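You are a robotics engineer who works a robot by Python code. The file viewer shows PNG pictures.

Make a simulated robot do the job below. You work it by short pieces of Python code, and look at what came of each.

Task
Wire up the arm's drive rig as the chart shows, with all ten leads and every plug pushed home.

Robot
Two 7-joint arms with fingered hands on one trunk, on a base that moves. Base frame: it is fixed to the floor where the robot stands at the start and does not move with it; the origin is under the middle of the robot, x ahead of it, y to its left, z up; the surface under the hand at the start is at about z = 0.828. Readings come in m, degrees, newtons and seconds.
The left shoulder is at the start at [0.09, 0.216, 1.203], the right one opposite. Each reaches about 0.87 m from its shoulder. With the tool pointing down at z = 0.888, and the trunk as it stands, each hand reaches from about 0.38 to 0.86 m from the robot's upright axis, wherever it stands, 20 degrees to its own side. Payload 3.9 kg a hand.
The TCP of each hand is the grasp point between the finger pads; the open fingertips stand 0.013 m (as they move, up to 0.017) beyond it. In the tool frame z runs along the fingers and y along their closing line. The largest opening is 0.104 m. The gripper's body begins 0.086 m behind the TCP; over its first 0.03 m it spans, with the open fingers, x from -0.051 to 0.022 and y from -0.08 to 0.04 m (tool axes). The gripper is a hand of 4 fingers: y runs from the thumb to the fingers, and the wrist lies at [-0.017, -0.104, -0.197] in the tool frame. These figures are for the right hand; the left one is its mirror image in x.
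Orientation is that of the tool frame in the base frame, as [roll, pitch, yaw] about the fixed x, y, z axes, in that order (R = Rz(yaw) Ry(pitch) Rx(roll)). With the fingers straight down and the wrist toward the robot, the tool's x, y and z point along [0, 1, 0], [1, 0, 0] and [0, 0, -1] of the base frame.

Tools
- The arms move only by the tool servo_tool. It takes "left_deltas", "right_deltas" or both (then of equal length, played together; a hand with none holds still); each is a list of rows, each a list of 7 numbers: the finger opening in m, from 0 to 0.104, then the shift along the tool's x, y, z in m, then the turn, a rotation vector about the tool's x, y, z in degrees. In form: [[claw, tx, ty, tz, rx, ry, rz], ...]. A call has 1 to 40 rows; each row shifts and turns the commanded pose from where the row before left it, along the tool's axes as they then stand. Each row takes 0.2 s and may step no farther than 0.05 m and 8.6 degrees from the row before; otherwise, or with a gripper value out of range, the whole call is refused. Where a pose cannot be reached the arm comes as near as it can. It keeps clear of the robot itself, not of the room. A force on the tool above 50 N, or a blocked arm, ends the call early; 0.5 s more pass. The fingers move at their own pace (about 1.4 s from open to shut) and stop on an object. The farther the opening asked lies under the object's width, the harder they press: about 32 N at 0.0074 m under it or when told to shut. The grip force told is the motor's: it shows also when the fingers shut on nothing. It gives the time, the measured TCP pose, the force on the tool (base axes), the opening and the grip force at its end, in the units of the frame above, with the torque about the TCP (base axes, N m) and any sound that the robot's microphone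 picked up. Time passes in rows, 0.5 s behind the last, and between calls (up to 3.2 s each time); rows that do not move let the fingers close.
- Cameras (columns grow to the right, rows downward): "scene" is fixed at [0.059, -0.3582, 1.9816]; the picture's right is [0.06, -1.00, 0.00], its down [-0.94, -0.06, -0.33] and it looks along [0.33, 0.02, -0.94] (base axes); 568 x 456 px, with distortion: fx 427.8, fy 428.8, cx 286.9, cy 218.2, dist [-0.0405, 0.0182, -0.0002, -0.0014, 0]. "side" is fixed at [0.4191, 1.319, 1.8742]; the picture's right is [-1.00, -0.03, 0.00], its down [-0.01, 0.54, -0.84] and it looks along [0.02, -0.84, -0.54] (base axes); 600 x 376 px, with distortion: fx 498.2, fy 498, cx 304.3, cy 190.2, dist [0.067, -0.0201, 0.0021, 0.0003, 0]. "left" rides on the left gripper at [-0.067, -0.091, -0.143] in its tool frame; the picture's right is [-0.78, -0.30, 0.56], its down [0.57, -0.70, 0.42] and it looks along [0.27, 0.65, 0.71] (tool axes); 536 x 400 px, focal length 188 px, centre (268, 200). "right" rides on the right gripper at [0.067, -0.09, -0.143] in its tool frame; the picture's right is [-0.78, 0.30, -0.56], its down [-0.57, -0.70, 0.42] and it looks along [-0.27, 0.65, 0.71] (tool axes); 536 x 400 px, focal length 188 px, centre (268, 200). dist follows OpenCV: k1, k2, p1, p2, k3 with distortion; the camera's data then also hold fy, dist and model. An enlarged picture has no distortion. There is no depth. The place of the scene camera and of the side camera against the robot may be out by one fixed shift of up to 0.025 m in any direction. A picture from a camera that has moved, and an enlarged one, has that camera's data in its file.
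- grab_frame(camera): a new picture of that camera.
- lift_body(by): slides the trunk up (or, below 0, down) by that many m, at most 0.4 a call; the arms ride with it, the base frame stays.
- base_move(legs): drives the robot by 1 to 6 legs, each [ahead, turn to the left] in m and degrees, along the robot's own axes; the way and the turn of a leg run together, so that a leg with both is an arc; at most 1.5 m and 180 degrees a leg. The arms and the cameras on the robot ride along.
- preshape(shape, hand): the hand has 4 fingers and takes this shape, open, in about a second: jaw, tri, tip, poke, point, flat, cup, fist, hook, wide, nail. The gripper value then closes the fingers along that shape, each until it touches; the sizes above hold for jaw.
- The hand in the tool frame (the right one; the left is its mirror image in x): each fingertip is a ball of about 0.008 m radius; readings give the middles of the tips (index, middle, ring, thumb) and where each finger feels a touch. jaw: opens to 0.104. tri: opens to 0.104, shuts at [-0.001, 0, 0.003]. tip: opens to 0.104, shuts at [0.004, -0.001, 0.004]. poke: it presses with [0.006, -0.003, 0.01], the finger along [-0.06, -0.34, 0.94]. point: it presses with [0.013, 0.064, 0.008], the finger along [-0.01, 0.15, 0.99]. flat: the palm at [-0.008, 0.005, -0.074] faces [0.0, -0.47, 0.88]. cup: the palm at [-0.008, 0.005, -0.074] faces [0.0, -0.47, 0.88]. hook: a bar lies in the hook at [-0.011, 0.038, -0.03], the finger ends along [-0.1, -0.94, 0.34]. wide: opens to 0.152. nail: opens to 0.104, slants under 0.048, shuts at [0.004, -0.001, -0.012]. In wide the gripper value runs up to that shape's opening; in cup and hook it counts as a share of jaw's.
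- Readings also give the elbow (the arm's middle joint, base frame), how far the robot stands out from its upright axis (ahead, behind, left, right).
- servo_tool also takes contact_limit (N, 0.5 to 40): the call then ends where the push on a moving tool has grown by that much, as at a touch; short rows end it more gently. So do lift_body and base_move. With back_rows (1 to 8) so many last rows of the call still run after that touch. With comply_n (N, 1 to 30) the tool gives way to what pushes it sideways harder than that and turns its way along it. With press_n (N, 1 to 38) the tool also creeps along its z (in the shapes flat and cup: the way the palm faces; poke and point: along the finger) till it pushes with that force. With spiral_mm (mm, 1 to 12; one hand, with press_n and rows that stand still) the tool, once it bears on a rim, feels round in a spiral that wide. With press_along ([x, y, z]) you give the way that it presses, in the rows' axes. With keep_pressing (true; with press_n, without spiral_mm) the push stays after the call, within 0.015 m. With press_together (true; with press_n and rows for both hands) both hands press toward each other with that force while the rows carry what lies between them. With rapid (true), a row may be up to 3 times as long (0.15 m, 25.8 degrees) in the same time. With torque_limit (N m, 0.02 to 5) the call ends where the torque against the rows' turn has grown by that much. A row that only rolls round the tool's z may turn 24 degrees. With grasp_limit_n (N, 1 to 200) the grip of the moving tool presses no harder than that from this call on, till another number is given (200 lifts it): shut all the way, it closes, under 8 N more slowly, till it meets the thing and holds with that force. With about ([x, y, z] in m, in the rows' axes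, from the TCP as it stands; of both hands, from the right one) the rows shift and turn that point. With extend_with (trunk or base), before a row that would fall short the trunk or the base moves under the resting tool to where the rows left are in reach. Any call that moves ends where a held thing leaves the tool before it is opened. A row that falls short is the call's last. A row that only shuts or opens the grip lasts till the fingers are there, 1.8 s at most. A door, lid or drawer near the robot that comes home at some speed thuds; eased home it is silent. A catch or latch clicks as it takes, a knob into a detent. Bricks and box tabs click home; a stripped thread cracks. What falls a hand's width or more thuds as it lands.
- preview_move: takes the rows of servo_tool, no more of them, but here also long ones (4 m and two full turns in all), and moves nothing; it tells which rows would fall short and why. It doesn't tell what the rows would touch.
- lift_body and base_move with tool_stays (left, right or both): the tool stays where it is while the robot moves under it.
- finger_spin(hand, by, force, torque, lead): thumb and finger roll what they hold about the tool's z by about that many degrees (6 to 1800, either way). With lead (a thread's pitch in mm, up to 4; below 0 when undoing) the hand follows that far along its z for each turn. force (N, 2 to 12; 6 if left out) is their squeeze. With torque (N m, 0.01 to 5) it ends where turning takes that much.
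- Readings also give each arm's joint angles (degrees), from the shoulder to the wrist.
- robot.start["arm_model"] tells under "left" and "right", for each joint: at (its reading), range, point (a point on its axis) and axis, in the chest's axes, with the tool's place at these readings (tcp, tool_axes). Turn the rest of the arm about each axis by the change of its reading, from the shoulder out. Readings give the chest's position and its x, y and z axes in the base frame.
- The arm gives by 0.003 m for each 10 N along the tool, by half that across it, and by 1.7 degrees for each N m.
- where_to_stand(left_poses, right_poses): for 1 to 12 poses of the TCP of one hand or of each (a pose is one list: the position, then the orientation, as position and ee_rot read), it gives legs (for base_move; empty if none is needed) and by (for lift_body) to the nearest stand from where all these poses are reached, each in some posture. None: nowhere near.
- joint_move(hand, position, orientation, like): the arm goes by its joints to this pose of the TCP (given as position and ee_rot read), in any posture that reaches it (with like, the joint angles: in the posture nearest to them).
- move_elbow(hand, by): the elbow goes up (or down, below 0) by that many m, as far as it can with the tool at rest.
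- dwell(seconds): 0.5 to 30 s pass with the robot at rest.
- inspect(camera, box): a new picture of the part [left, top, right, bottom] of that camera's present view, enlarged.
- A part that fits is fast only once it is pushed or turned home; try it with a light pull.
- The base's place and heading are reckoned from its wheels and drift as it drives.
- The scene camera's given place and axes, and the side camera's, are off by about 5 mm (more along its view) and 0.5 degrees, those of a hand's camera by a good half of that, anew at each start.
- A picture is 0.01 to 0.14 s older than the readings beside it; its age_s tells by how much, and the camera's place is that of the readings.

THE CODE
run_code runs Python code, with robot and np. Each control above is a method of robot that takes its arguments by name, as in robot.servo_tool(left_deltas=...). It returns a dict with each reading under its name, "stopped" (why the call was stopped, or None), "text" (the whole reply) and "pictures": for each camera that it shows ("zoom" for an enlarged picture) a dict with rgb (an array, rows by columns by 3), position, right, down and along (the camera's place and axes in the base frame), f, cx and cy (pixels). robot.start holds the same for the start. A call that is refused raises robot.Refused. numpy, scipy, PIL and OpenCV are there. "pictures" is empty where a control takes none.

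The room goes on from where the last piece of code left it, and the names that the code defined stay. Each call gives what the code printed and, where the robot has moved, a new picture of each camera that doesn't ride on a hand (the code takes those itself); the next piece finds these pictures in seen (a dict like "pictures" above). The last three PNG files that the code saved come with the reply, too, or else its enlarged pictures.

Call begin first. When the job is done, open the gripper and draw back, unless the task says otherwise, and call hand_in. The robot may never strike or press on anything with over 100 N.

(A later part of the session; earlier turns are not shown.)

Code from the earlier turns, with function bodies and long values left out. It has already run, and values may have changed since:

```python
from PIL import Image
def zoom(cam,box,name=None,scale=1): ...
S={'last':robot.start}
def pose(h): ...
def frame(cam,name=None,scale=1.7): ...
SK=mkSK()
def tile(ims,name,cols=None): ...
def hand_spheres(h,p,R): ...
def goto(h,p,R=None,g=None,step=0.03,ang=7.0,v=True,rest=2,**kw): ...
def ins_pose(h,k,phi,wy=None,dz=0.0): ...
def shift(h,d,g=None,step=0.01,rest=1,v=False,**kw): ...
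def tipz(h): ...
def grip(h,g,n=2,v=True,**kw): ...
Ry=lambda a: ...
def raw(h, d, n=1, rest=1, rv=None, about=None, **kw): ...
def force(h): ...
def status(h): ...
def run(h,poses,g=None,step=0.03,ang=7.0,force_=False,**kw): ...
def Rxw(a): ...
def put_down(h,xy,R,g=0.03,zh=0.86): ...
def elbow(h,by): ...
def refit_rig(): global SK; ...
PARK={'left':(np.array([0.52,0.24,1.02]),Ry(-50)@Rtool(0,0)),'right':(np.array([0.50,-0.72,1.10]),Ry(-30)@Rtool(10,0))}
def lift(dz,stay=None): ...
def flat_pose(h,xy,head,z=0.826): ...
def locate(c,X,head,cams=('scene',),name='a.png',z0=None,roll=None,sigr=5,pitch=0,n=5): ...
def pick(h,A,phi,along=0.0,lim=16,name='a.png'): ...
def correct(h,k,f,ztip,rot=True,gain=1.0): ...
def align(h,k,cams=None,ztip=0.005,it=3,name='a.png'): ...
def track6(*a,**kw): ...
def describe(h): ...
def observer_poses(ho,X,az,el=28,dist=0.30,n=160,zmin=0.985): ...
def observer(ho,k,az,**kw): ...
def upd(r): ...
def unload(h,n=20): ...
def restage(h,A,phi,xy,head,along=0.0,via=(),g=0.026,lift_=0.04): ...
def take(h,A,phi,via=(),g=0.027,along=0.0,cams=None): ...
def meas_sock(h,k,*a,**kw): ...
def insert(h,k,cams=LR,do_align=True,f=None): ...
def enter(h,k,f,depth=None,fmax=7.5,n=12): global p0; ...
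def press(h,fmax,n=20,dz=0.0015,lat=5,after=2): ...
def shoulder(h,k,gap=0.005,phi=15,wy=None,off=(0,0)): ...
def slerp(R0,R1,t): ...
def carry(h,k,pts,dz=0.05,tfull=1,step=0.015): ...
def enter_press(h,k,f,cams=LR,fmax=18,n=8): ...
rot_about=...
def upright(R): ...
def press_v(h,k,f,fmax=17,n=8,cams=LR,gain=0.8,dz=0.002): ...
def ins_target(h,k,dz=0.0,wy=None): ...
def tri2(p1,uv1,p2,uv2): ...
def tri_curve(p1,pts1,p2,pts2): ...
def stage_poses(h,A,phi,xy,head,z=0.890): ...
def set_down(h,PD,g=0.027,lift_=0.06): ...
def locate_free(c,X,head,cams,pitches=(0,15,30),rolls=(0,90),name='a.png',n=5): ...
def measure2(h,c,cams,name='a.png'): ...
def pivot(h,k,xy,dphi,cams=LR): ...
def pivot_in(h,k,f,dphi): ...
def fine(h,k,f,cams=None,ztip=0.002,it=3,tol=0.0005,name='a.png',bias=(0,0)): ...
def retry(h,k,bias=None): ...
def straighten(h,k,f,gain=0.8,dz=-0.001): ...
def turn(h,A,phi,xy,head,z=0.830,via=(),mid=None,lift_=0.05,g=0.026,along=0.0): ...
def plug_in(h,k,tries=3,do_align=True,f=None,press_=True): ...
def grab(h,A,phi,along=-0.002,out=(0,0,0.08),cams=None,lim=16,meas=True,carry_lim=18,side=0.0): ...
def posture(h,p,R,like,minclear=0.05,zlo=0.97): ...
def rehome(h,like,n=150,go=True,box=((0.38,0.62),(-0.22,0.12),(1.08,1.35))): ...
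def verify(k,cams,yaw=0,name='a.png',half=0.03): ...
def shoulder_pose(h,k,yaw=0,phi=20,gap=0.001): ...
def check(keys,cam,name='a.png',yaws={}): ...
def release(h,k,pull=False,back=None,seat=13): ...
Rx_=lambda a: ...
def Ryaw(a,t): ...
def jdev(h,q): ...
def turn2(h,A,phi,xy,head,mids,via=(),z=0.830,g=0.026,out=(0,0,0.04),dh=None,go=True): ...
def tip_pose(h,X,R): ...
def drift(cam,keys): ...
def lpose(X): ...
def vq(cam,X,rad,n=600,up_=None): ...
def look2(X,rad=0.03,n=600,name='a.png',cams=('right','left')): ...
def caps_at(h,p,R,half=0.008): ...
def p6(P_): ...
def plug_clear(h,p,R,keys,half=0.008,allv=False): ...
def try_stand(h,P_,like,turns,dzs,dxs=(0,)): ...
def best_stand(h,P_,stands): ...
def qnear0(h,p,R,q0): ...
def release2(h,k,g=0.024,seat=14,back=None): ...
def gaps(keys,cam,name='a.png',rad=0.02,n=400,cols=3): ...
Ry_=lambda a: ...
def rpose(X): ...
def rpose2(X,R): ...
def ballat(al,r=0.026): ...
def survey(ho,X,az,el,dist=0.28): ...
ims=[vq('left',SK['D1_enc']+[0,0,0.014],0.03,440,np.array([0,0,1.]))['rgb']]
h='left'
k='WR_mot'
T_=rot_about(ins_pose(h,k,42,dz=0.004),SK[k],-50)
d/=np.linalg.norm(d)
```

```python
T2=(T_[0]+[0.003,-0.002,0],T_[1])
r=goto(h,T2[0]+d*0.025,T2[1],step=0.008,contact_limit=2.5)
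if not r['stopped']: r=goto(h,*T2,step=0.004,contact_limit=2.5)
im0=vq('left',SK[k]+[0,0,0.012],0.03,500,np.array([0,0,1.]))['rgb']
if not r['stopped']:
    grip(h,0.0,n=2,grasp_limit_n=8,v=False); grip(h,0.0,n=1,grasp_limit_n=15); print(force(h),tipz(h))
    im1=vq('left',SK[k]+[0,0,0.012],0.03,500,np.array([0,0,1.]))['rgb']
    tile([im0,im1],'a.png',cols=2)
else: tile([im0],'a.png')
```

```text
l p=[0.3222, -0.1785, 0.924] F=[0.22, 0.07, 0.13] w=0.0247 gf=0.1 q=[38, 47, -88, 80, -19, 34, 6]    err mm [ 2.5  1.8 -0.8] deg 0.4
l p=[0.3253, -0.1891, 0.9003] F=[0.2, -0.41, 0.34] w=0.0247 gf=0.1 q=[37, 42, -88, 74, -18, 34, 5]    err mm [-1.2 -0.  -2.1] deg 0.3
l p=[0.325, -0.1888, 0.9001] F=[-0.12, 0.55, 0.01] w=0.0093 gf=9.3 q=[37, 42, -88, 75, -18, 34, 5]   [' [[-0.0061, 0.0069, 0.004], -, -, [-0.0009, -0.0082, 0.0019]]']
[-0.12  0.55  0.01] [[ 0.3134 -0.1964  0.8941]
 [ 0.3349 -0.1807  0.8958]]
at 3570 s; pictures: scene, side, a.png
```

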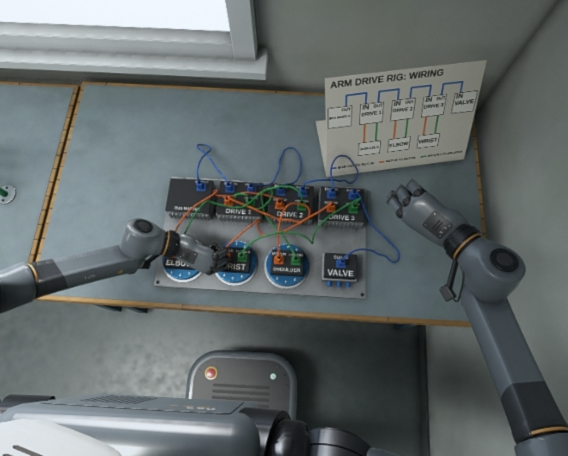

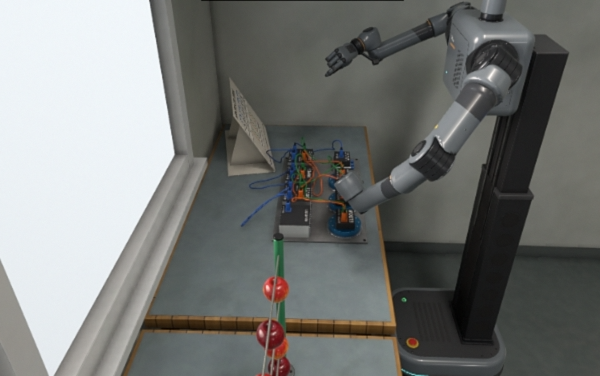

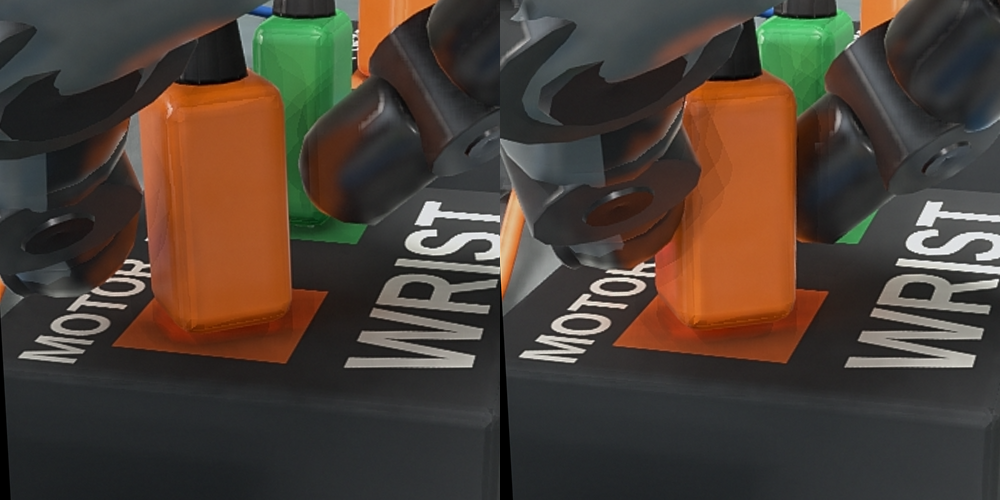

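```python
def pic(): return vq('left',SK[k]+[0,0,0.012],0.03,440,np.array([0,0,1.]))['rgb']
ims=[pic()]
print(press(h,12.5,n=8),force(h)); ims.append(pic())
unload(h)
for i in range(4):
    if force(h)[2]<-2.5: break
    raw(h,[0,0,0.001],1,2); print(np.round(force(h),1))
ims.append(pic())
print(press(h,12.5,n=9),force(h))
unload(h); grip(h,0.024,n=2,v=False); ims.append(pic())
r=shift(h,d*0.05,step=0.008,contact_limit=3,v=True)
if not r['stopped']: r=shift(h,d*0.03+[0,0.02,0.08],step=0.02,contact_limit=3,v=True)
tile(ims,'a.png',cols=2)
```

```text
press 0.2:1(-1,0) -0.1:5(-0,0) 0.2:6(-0,-0) 0.0:9(-2,1) -0.3:10(-1,2) -1.4:13(-1,2)
False [-0.55  2.09 12.73]
[-1.3 -0.   0.1]
[-0.7 -1.2 -0.2]
[-0.8 -0.8  0. ]
[-0.7 -0.6 -3.3]
press -0.3:-0(-1,-1) -0.4:0(0,-0) -0.9:5(1,-0) -1.3:6(0,-0) -2.1:9(-0,-0) -2.4:11(0,-0) -2.6:14(-0,-0)
False [-0.09 -0.09 13.89]
l p=[0.3137, -0.1695, 0.9445] F=[0.0, 0.0, 0.6] w=0.0251 gf=0.1 q=[38, 52, -87, 87, -21, 32, 9]    err mm [ 3.3  0.8 -1.4] deg 0.1
l p=[0.3031, -0.1384, 1.0518] F=[-0.1, 0.1, 0.0] w=0.0251 gf=0.0 q=[44, 69, -86, 106, -24, 32, 19]    err mm [-2.4  0.5  0.4] deg 0.1
at 3601 s; pictures: scene, side, a.png
```

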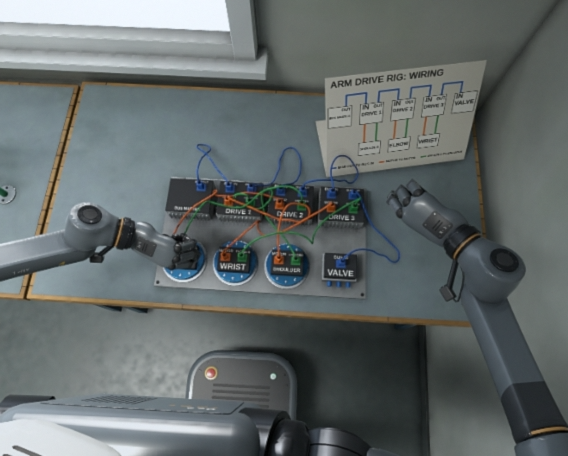

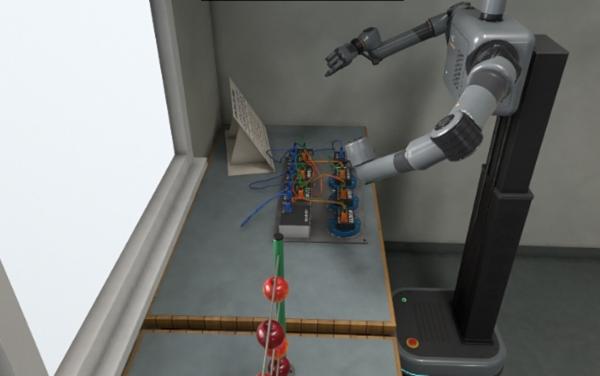

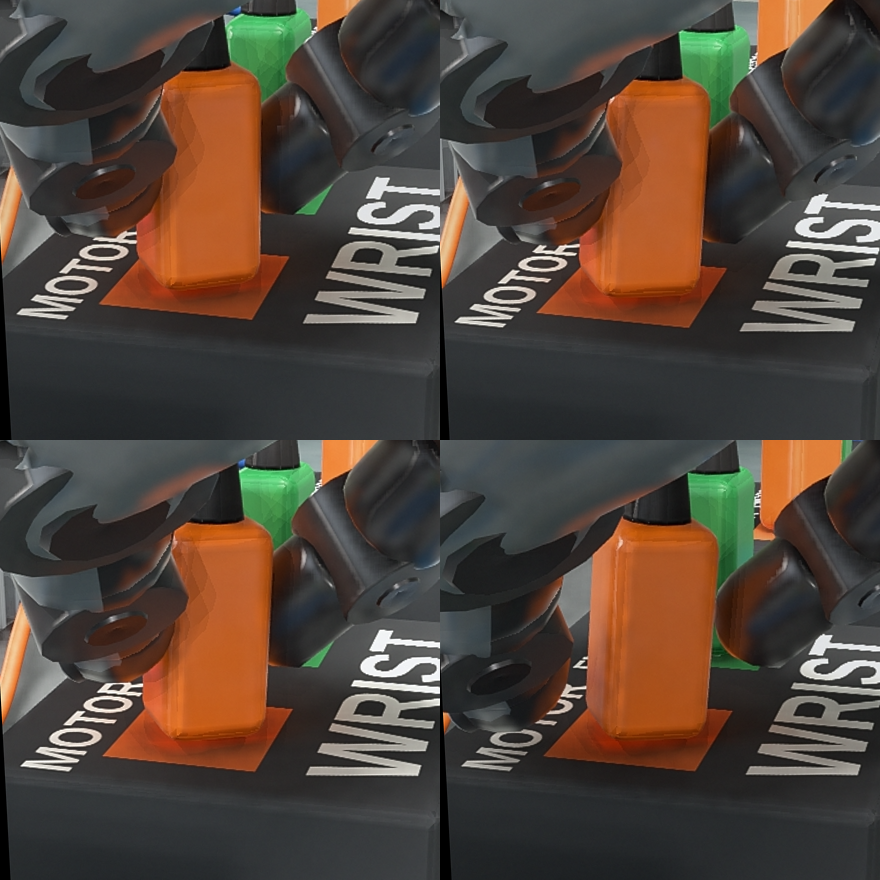

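```python
p,R=pose('left'); run('left',[(p+[0,0.1,0.08],R),(np.array([0.30,0.16,1.20]),slerp(R,PARK['left'][1],0.5))],g=0.06)
p,R=pose('right'); run('right',[(np.array([0.32,-0.60,1.22]),R)],g=0.06)
upd(robot.dwell(seconds=3))
print(force('left'),force('right'),S['last']['left_grip_width'],S['last']['right_grip_width'])
s0=robot.start['pictures']; a=frame('scene')['rgb']; b=frame('side')['rgb']
Image.fromarray(np.vstack([np.hstack([s0['scene']['rgb'],a]),np.hstack([s0['side']['rgb'][:,:568],b[:,:568]])])).save('a.png')
z=zoom('scene',[145,135,405,305],'b.png',2)
```

```text
preview: every row is in reach
l p=[0.299, 0.1579, 1.1983] F=[0.13, 0.5, -0.02] w=0.0603 gf=0.1 q=[28, 121, -86, 125, 47, 60, -10]    err mm [-1.  -2.1 -1.7] deg 0.3
   margin 18 clear 0.275 wrist-pole elbow [-0.0593, 0.2916, 1.538]
preview: every row is in reach
r p=[0.3188, -0.5998, 1.2181] F=[-0.31, -0.13, 0.26] w=0.0592 gf=0.2 q=[-56, 72, 27, 115, -15, 33, 38]    err mm [-1.2  0.2 -1.9] deg 0.0
   margin 9 clear 0.197 fore-rwall elbow [-0.1872, -0.6796, 1.3977]
[-0.04 -0.03  0.01] [-0.06  0.03  0.14] 0.0603 0.0596
at 3609 s; pictures: scene, side, a.png, b.png
```

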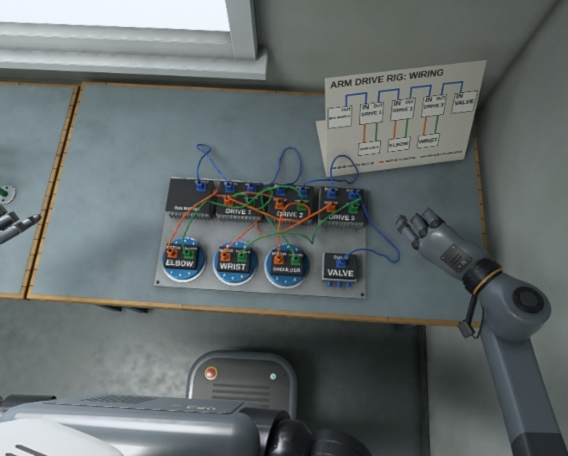

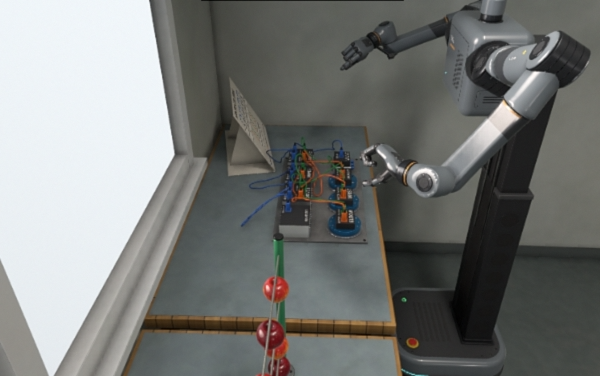

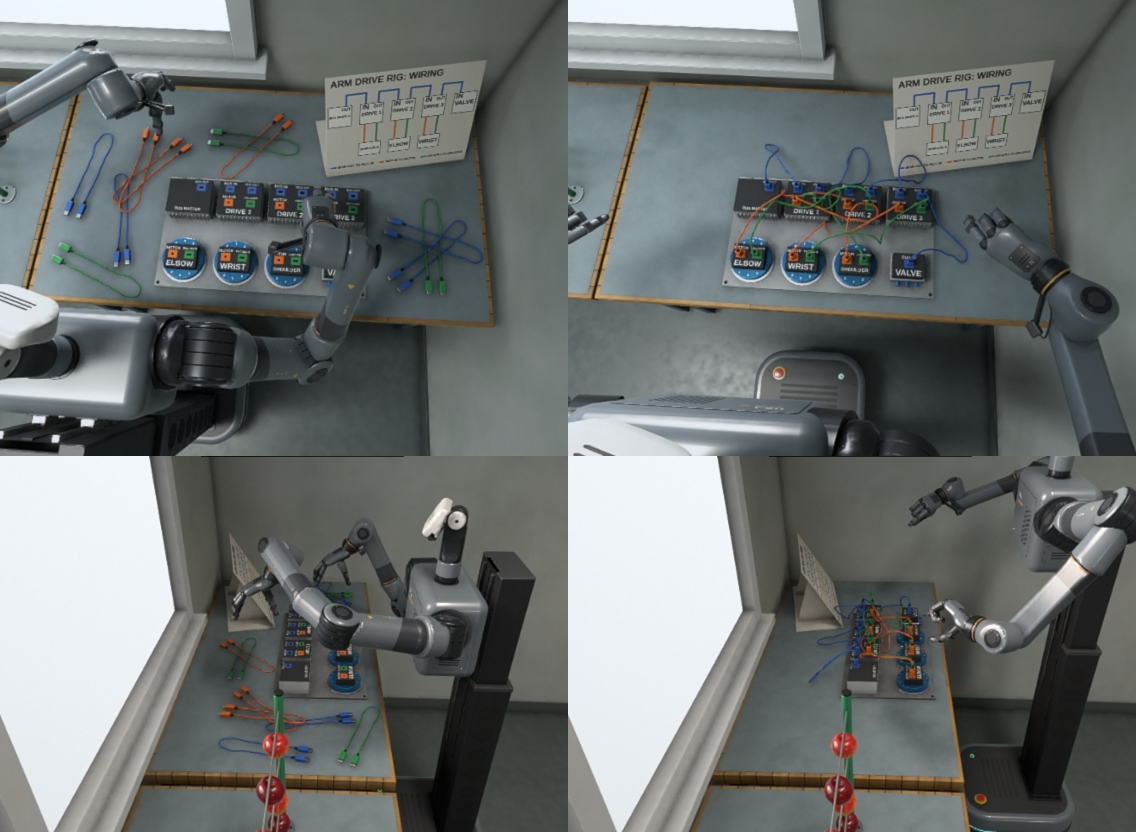

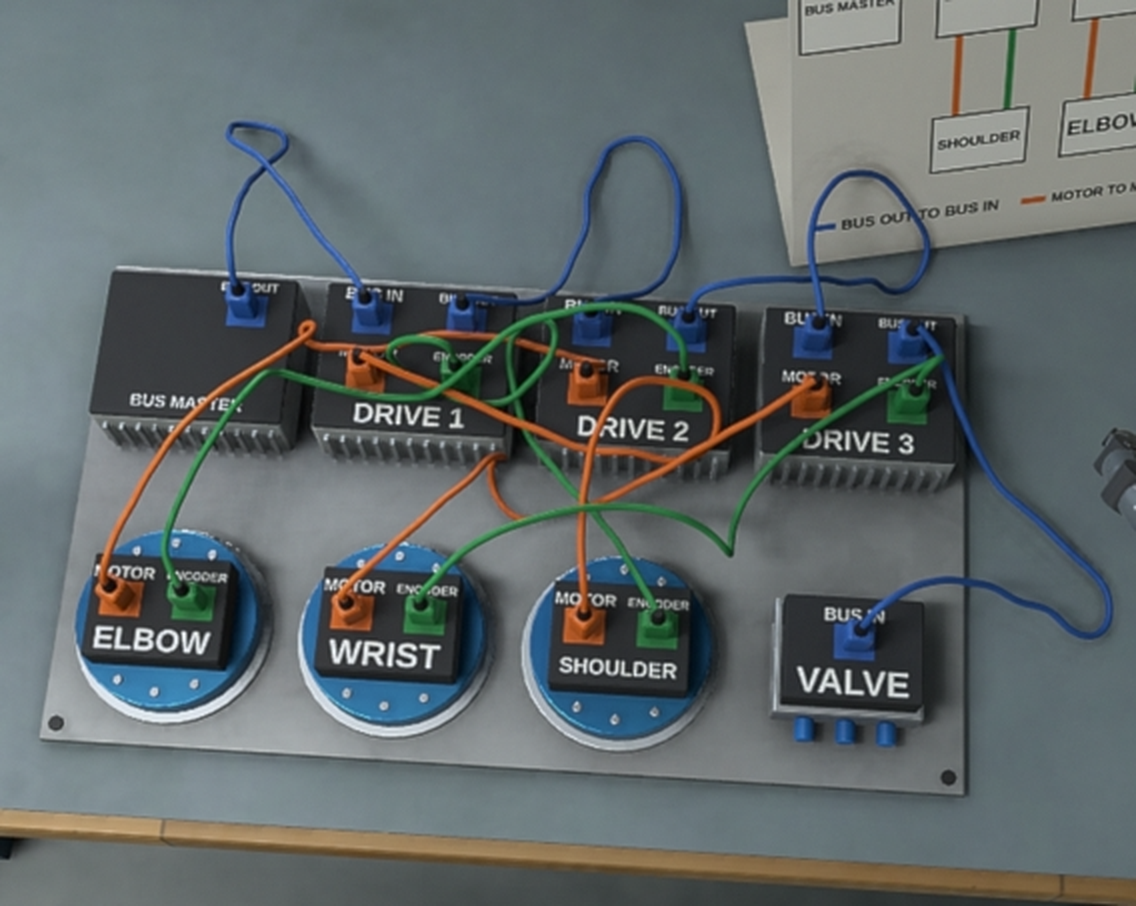

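Request:
hand_in()

```text
Handed in.
```

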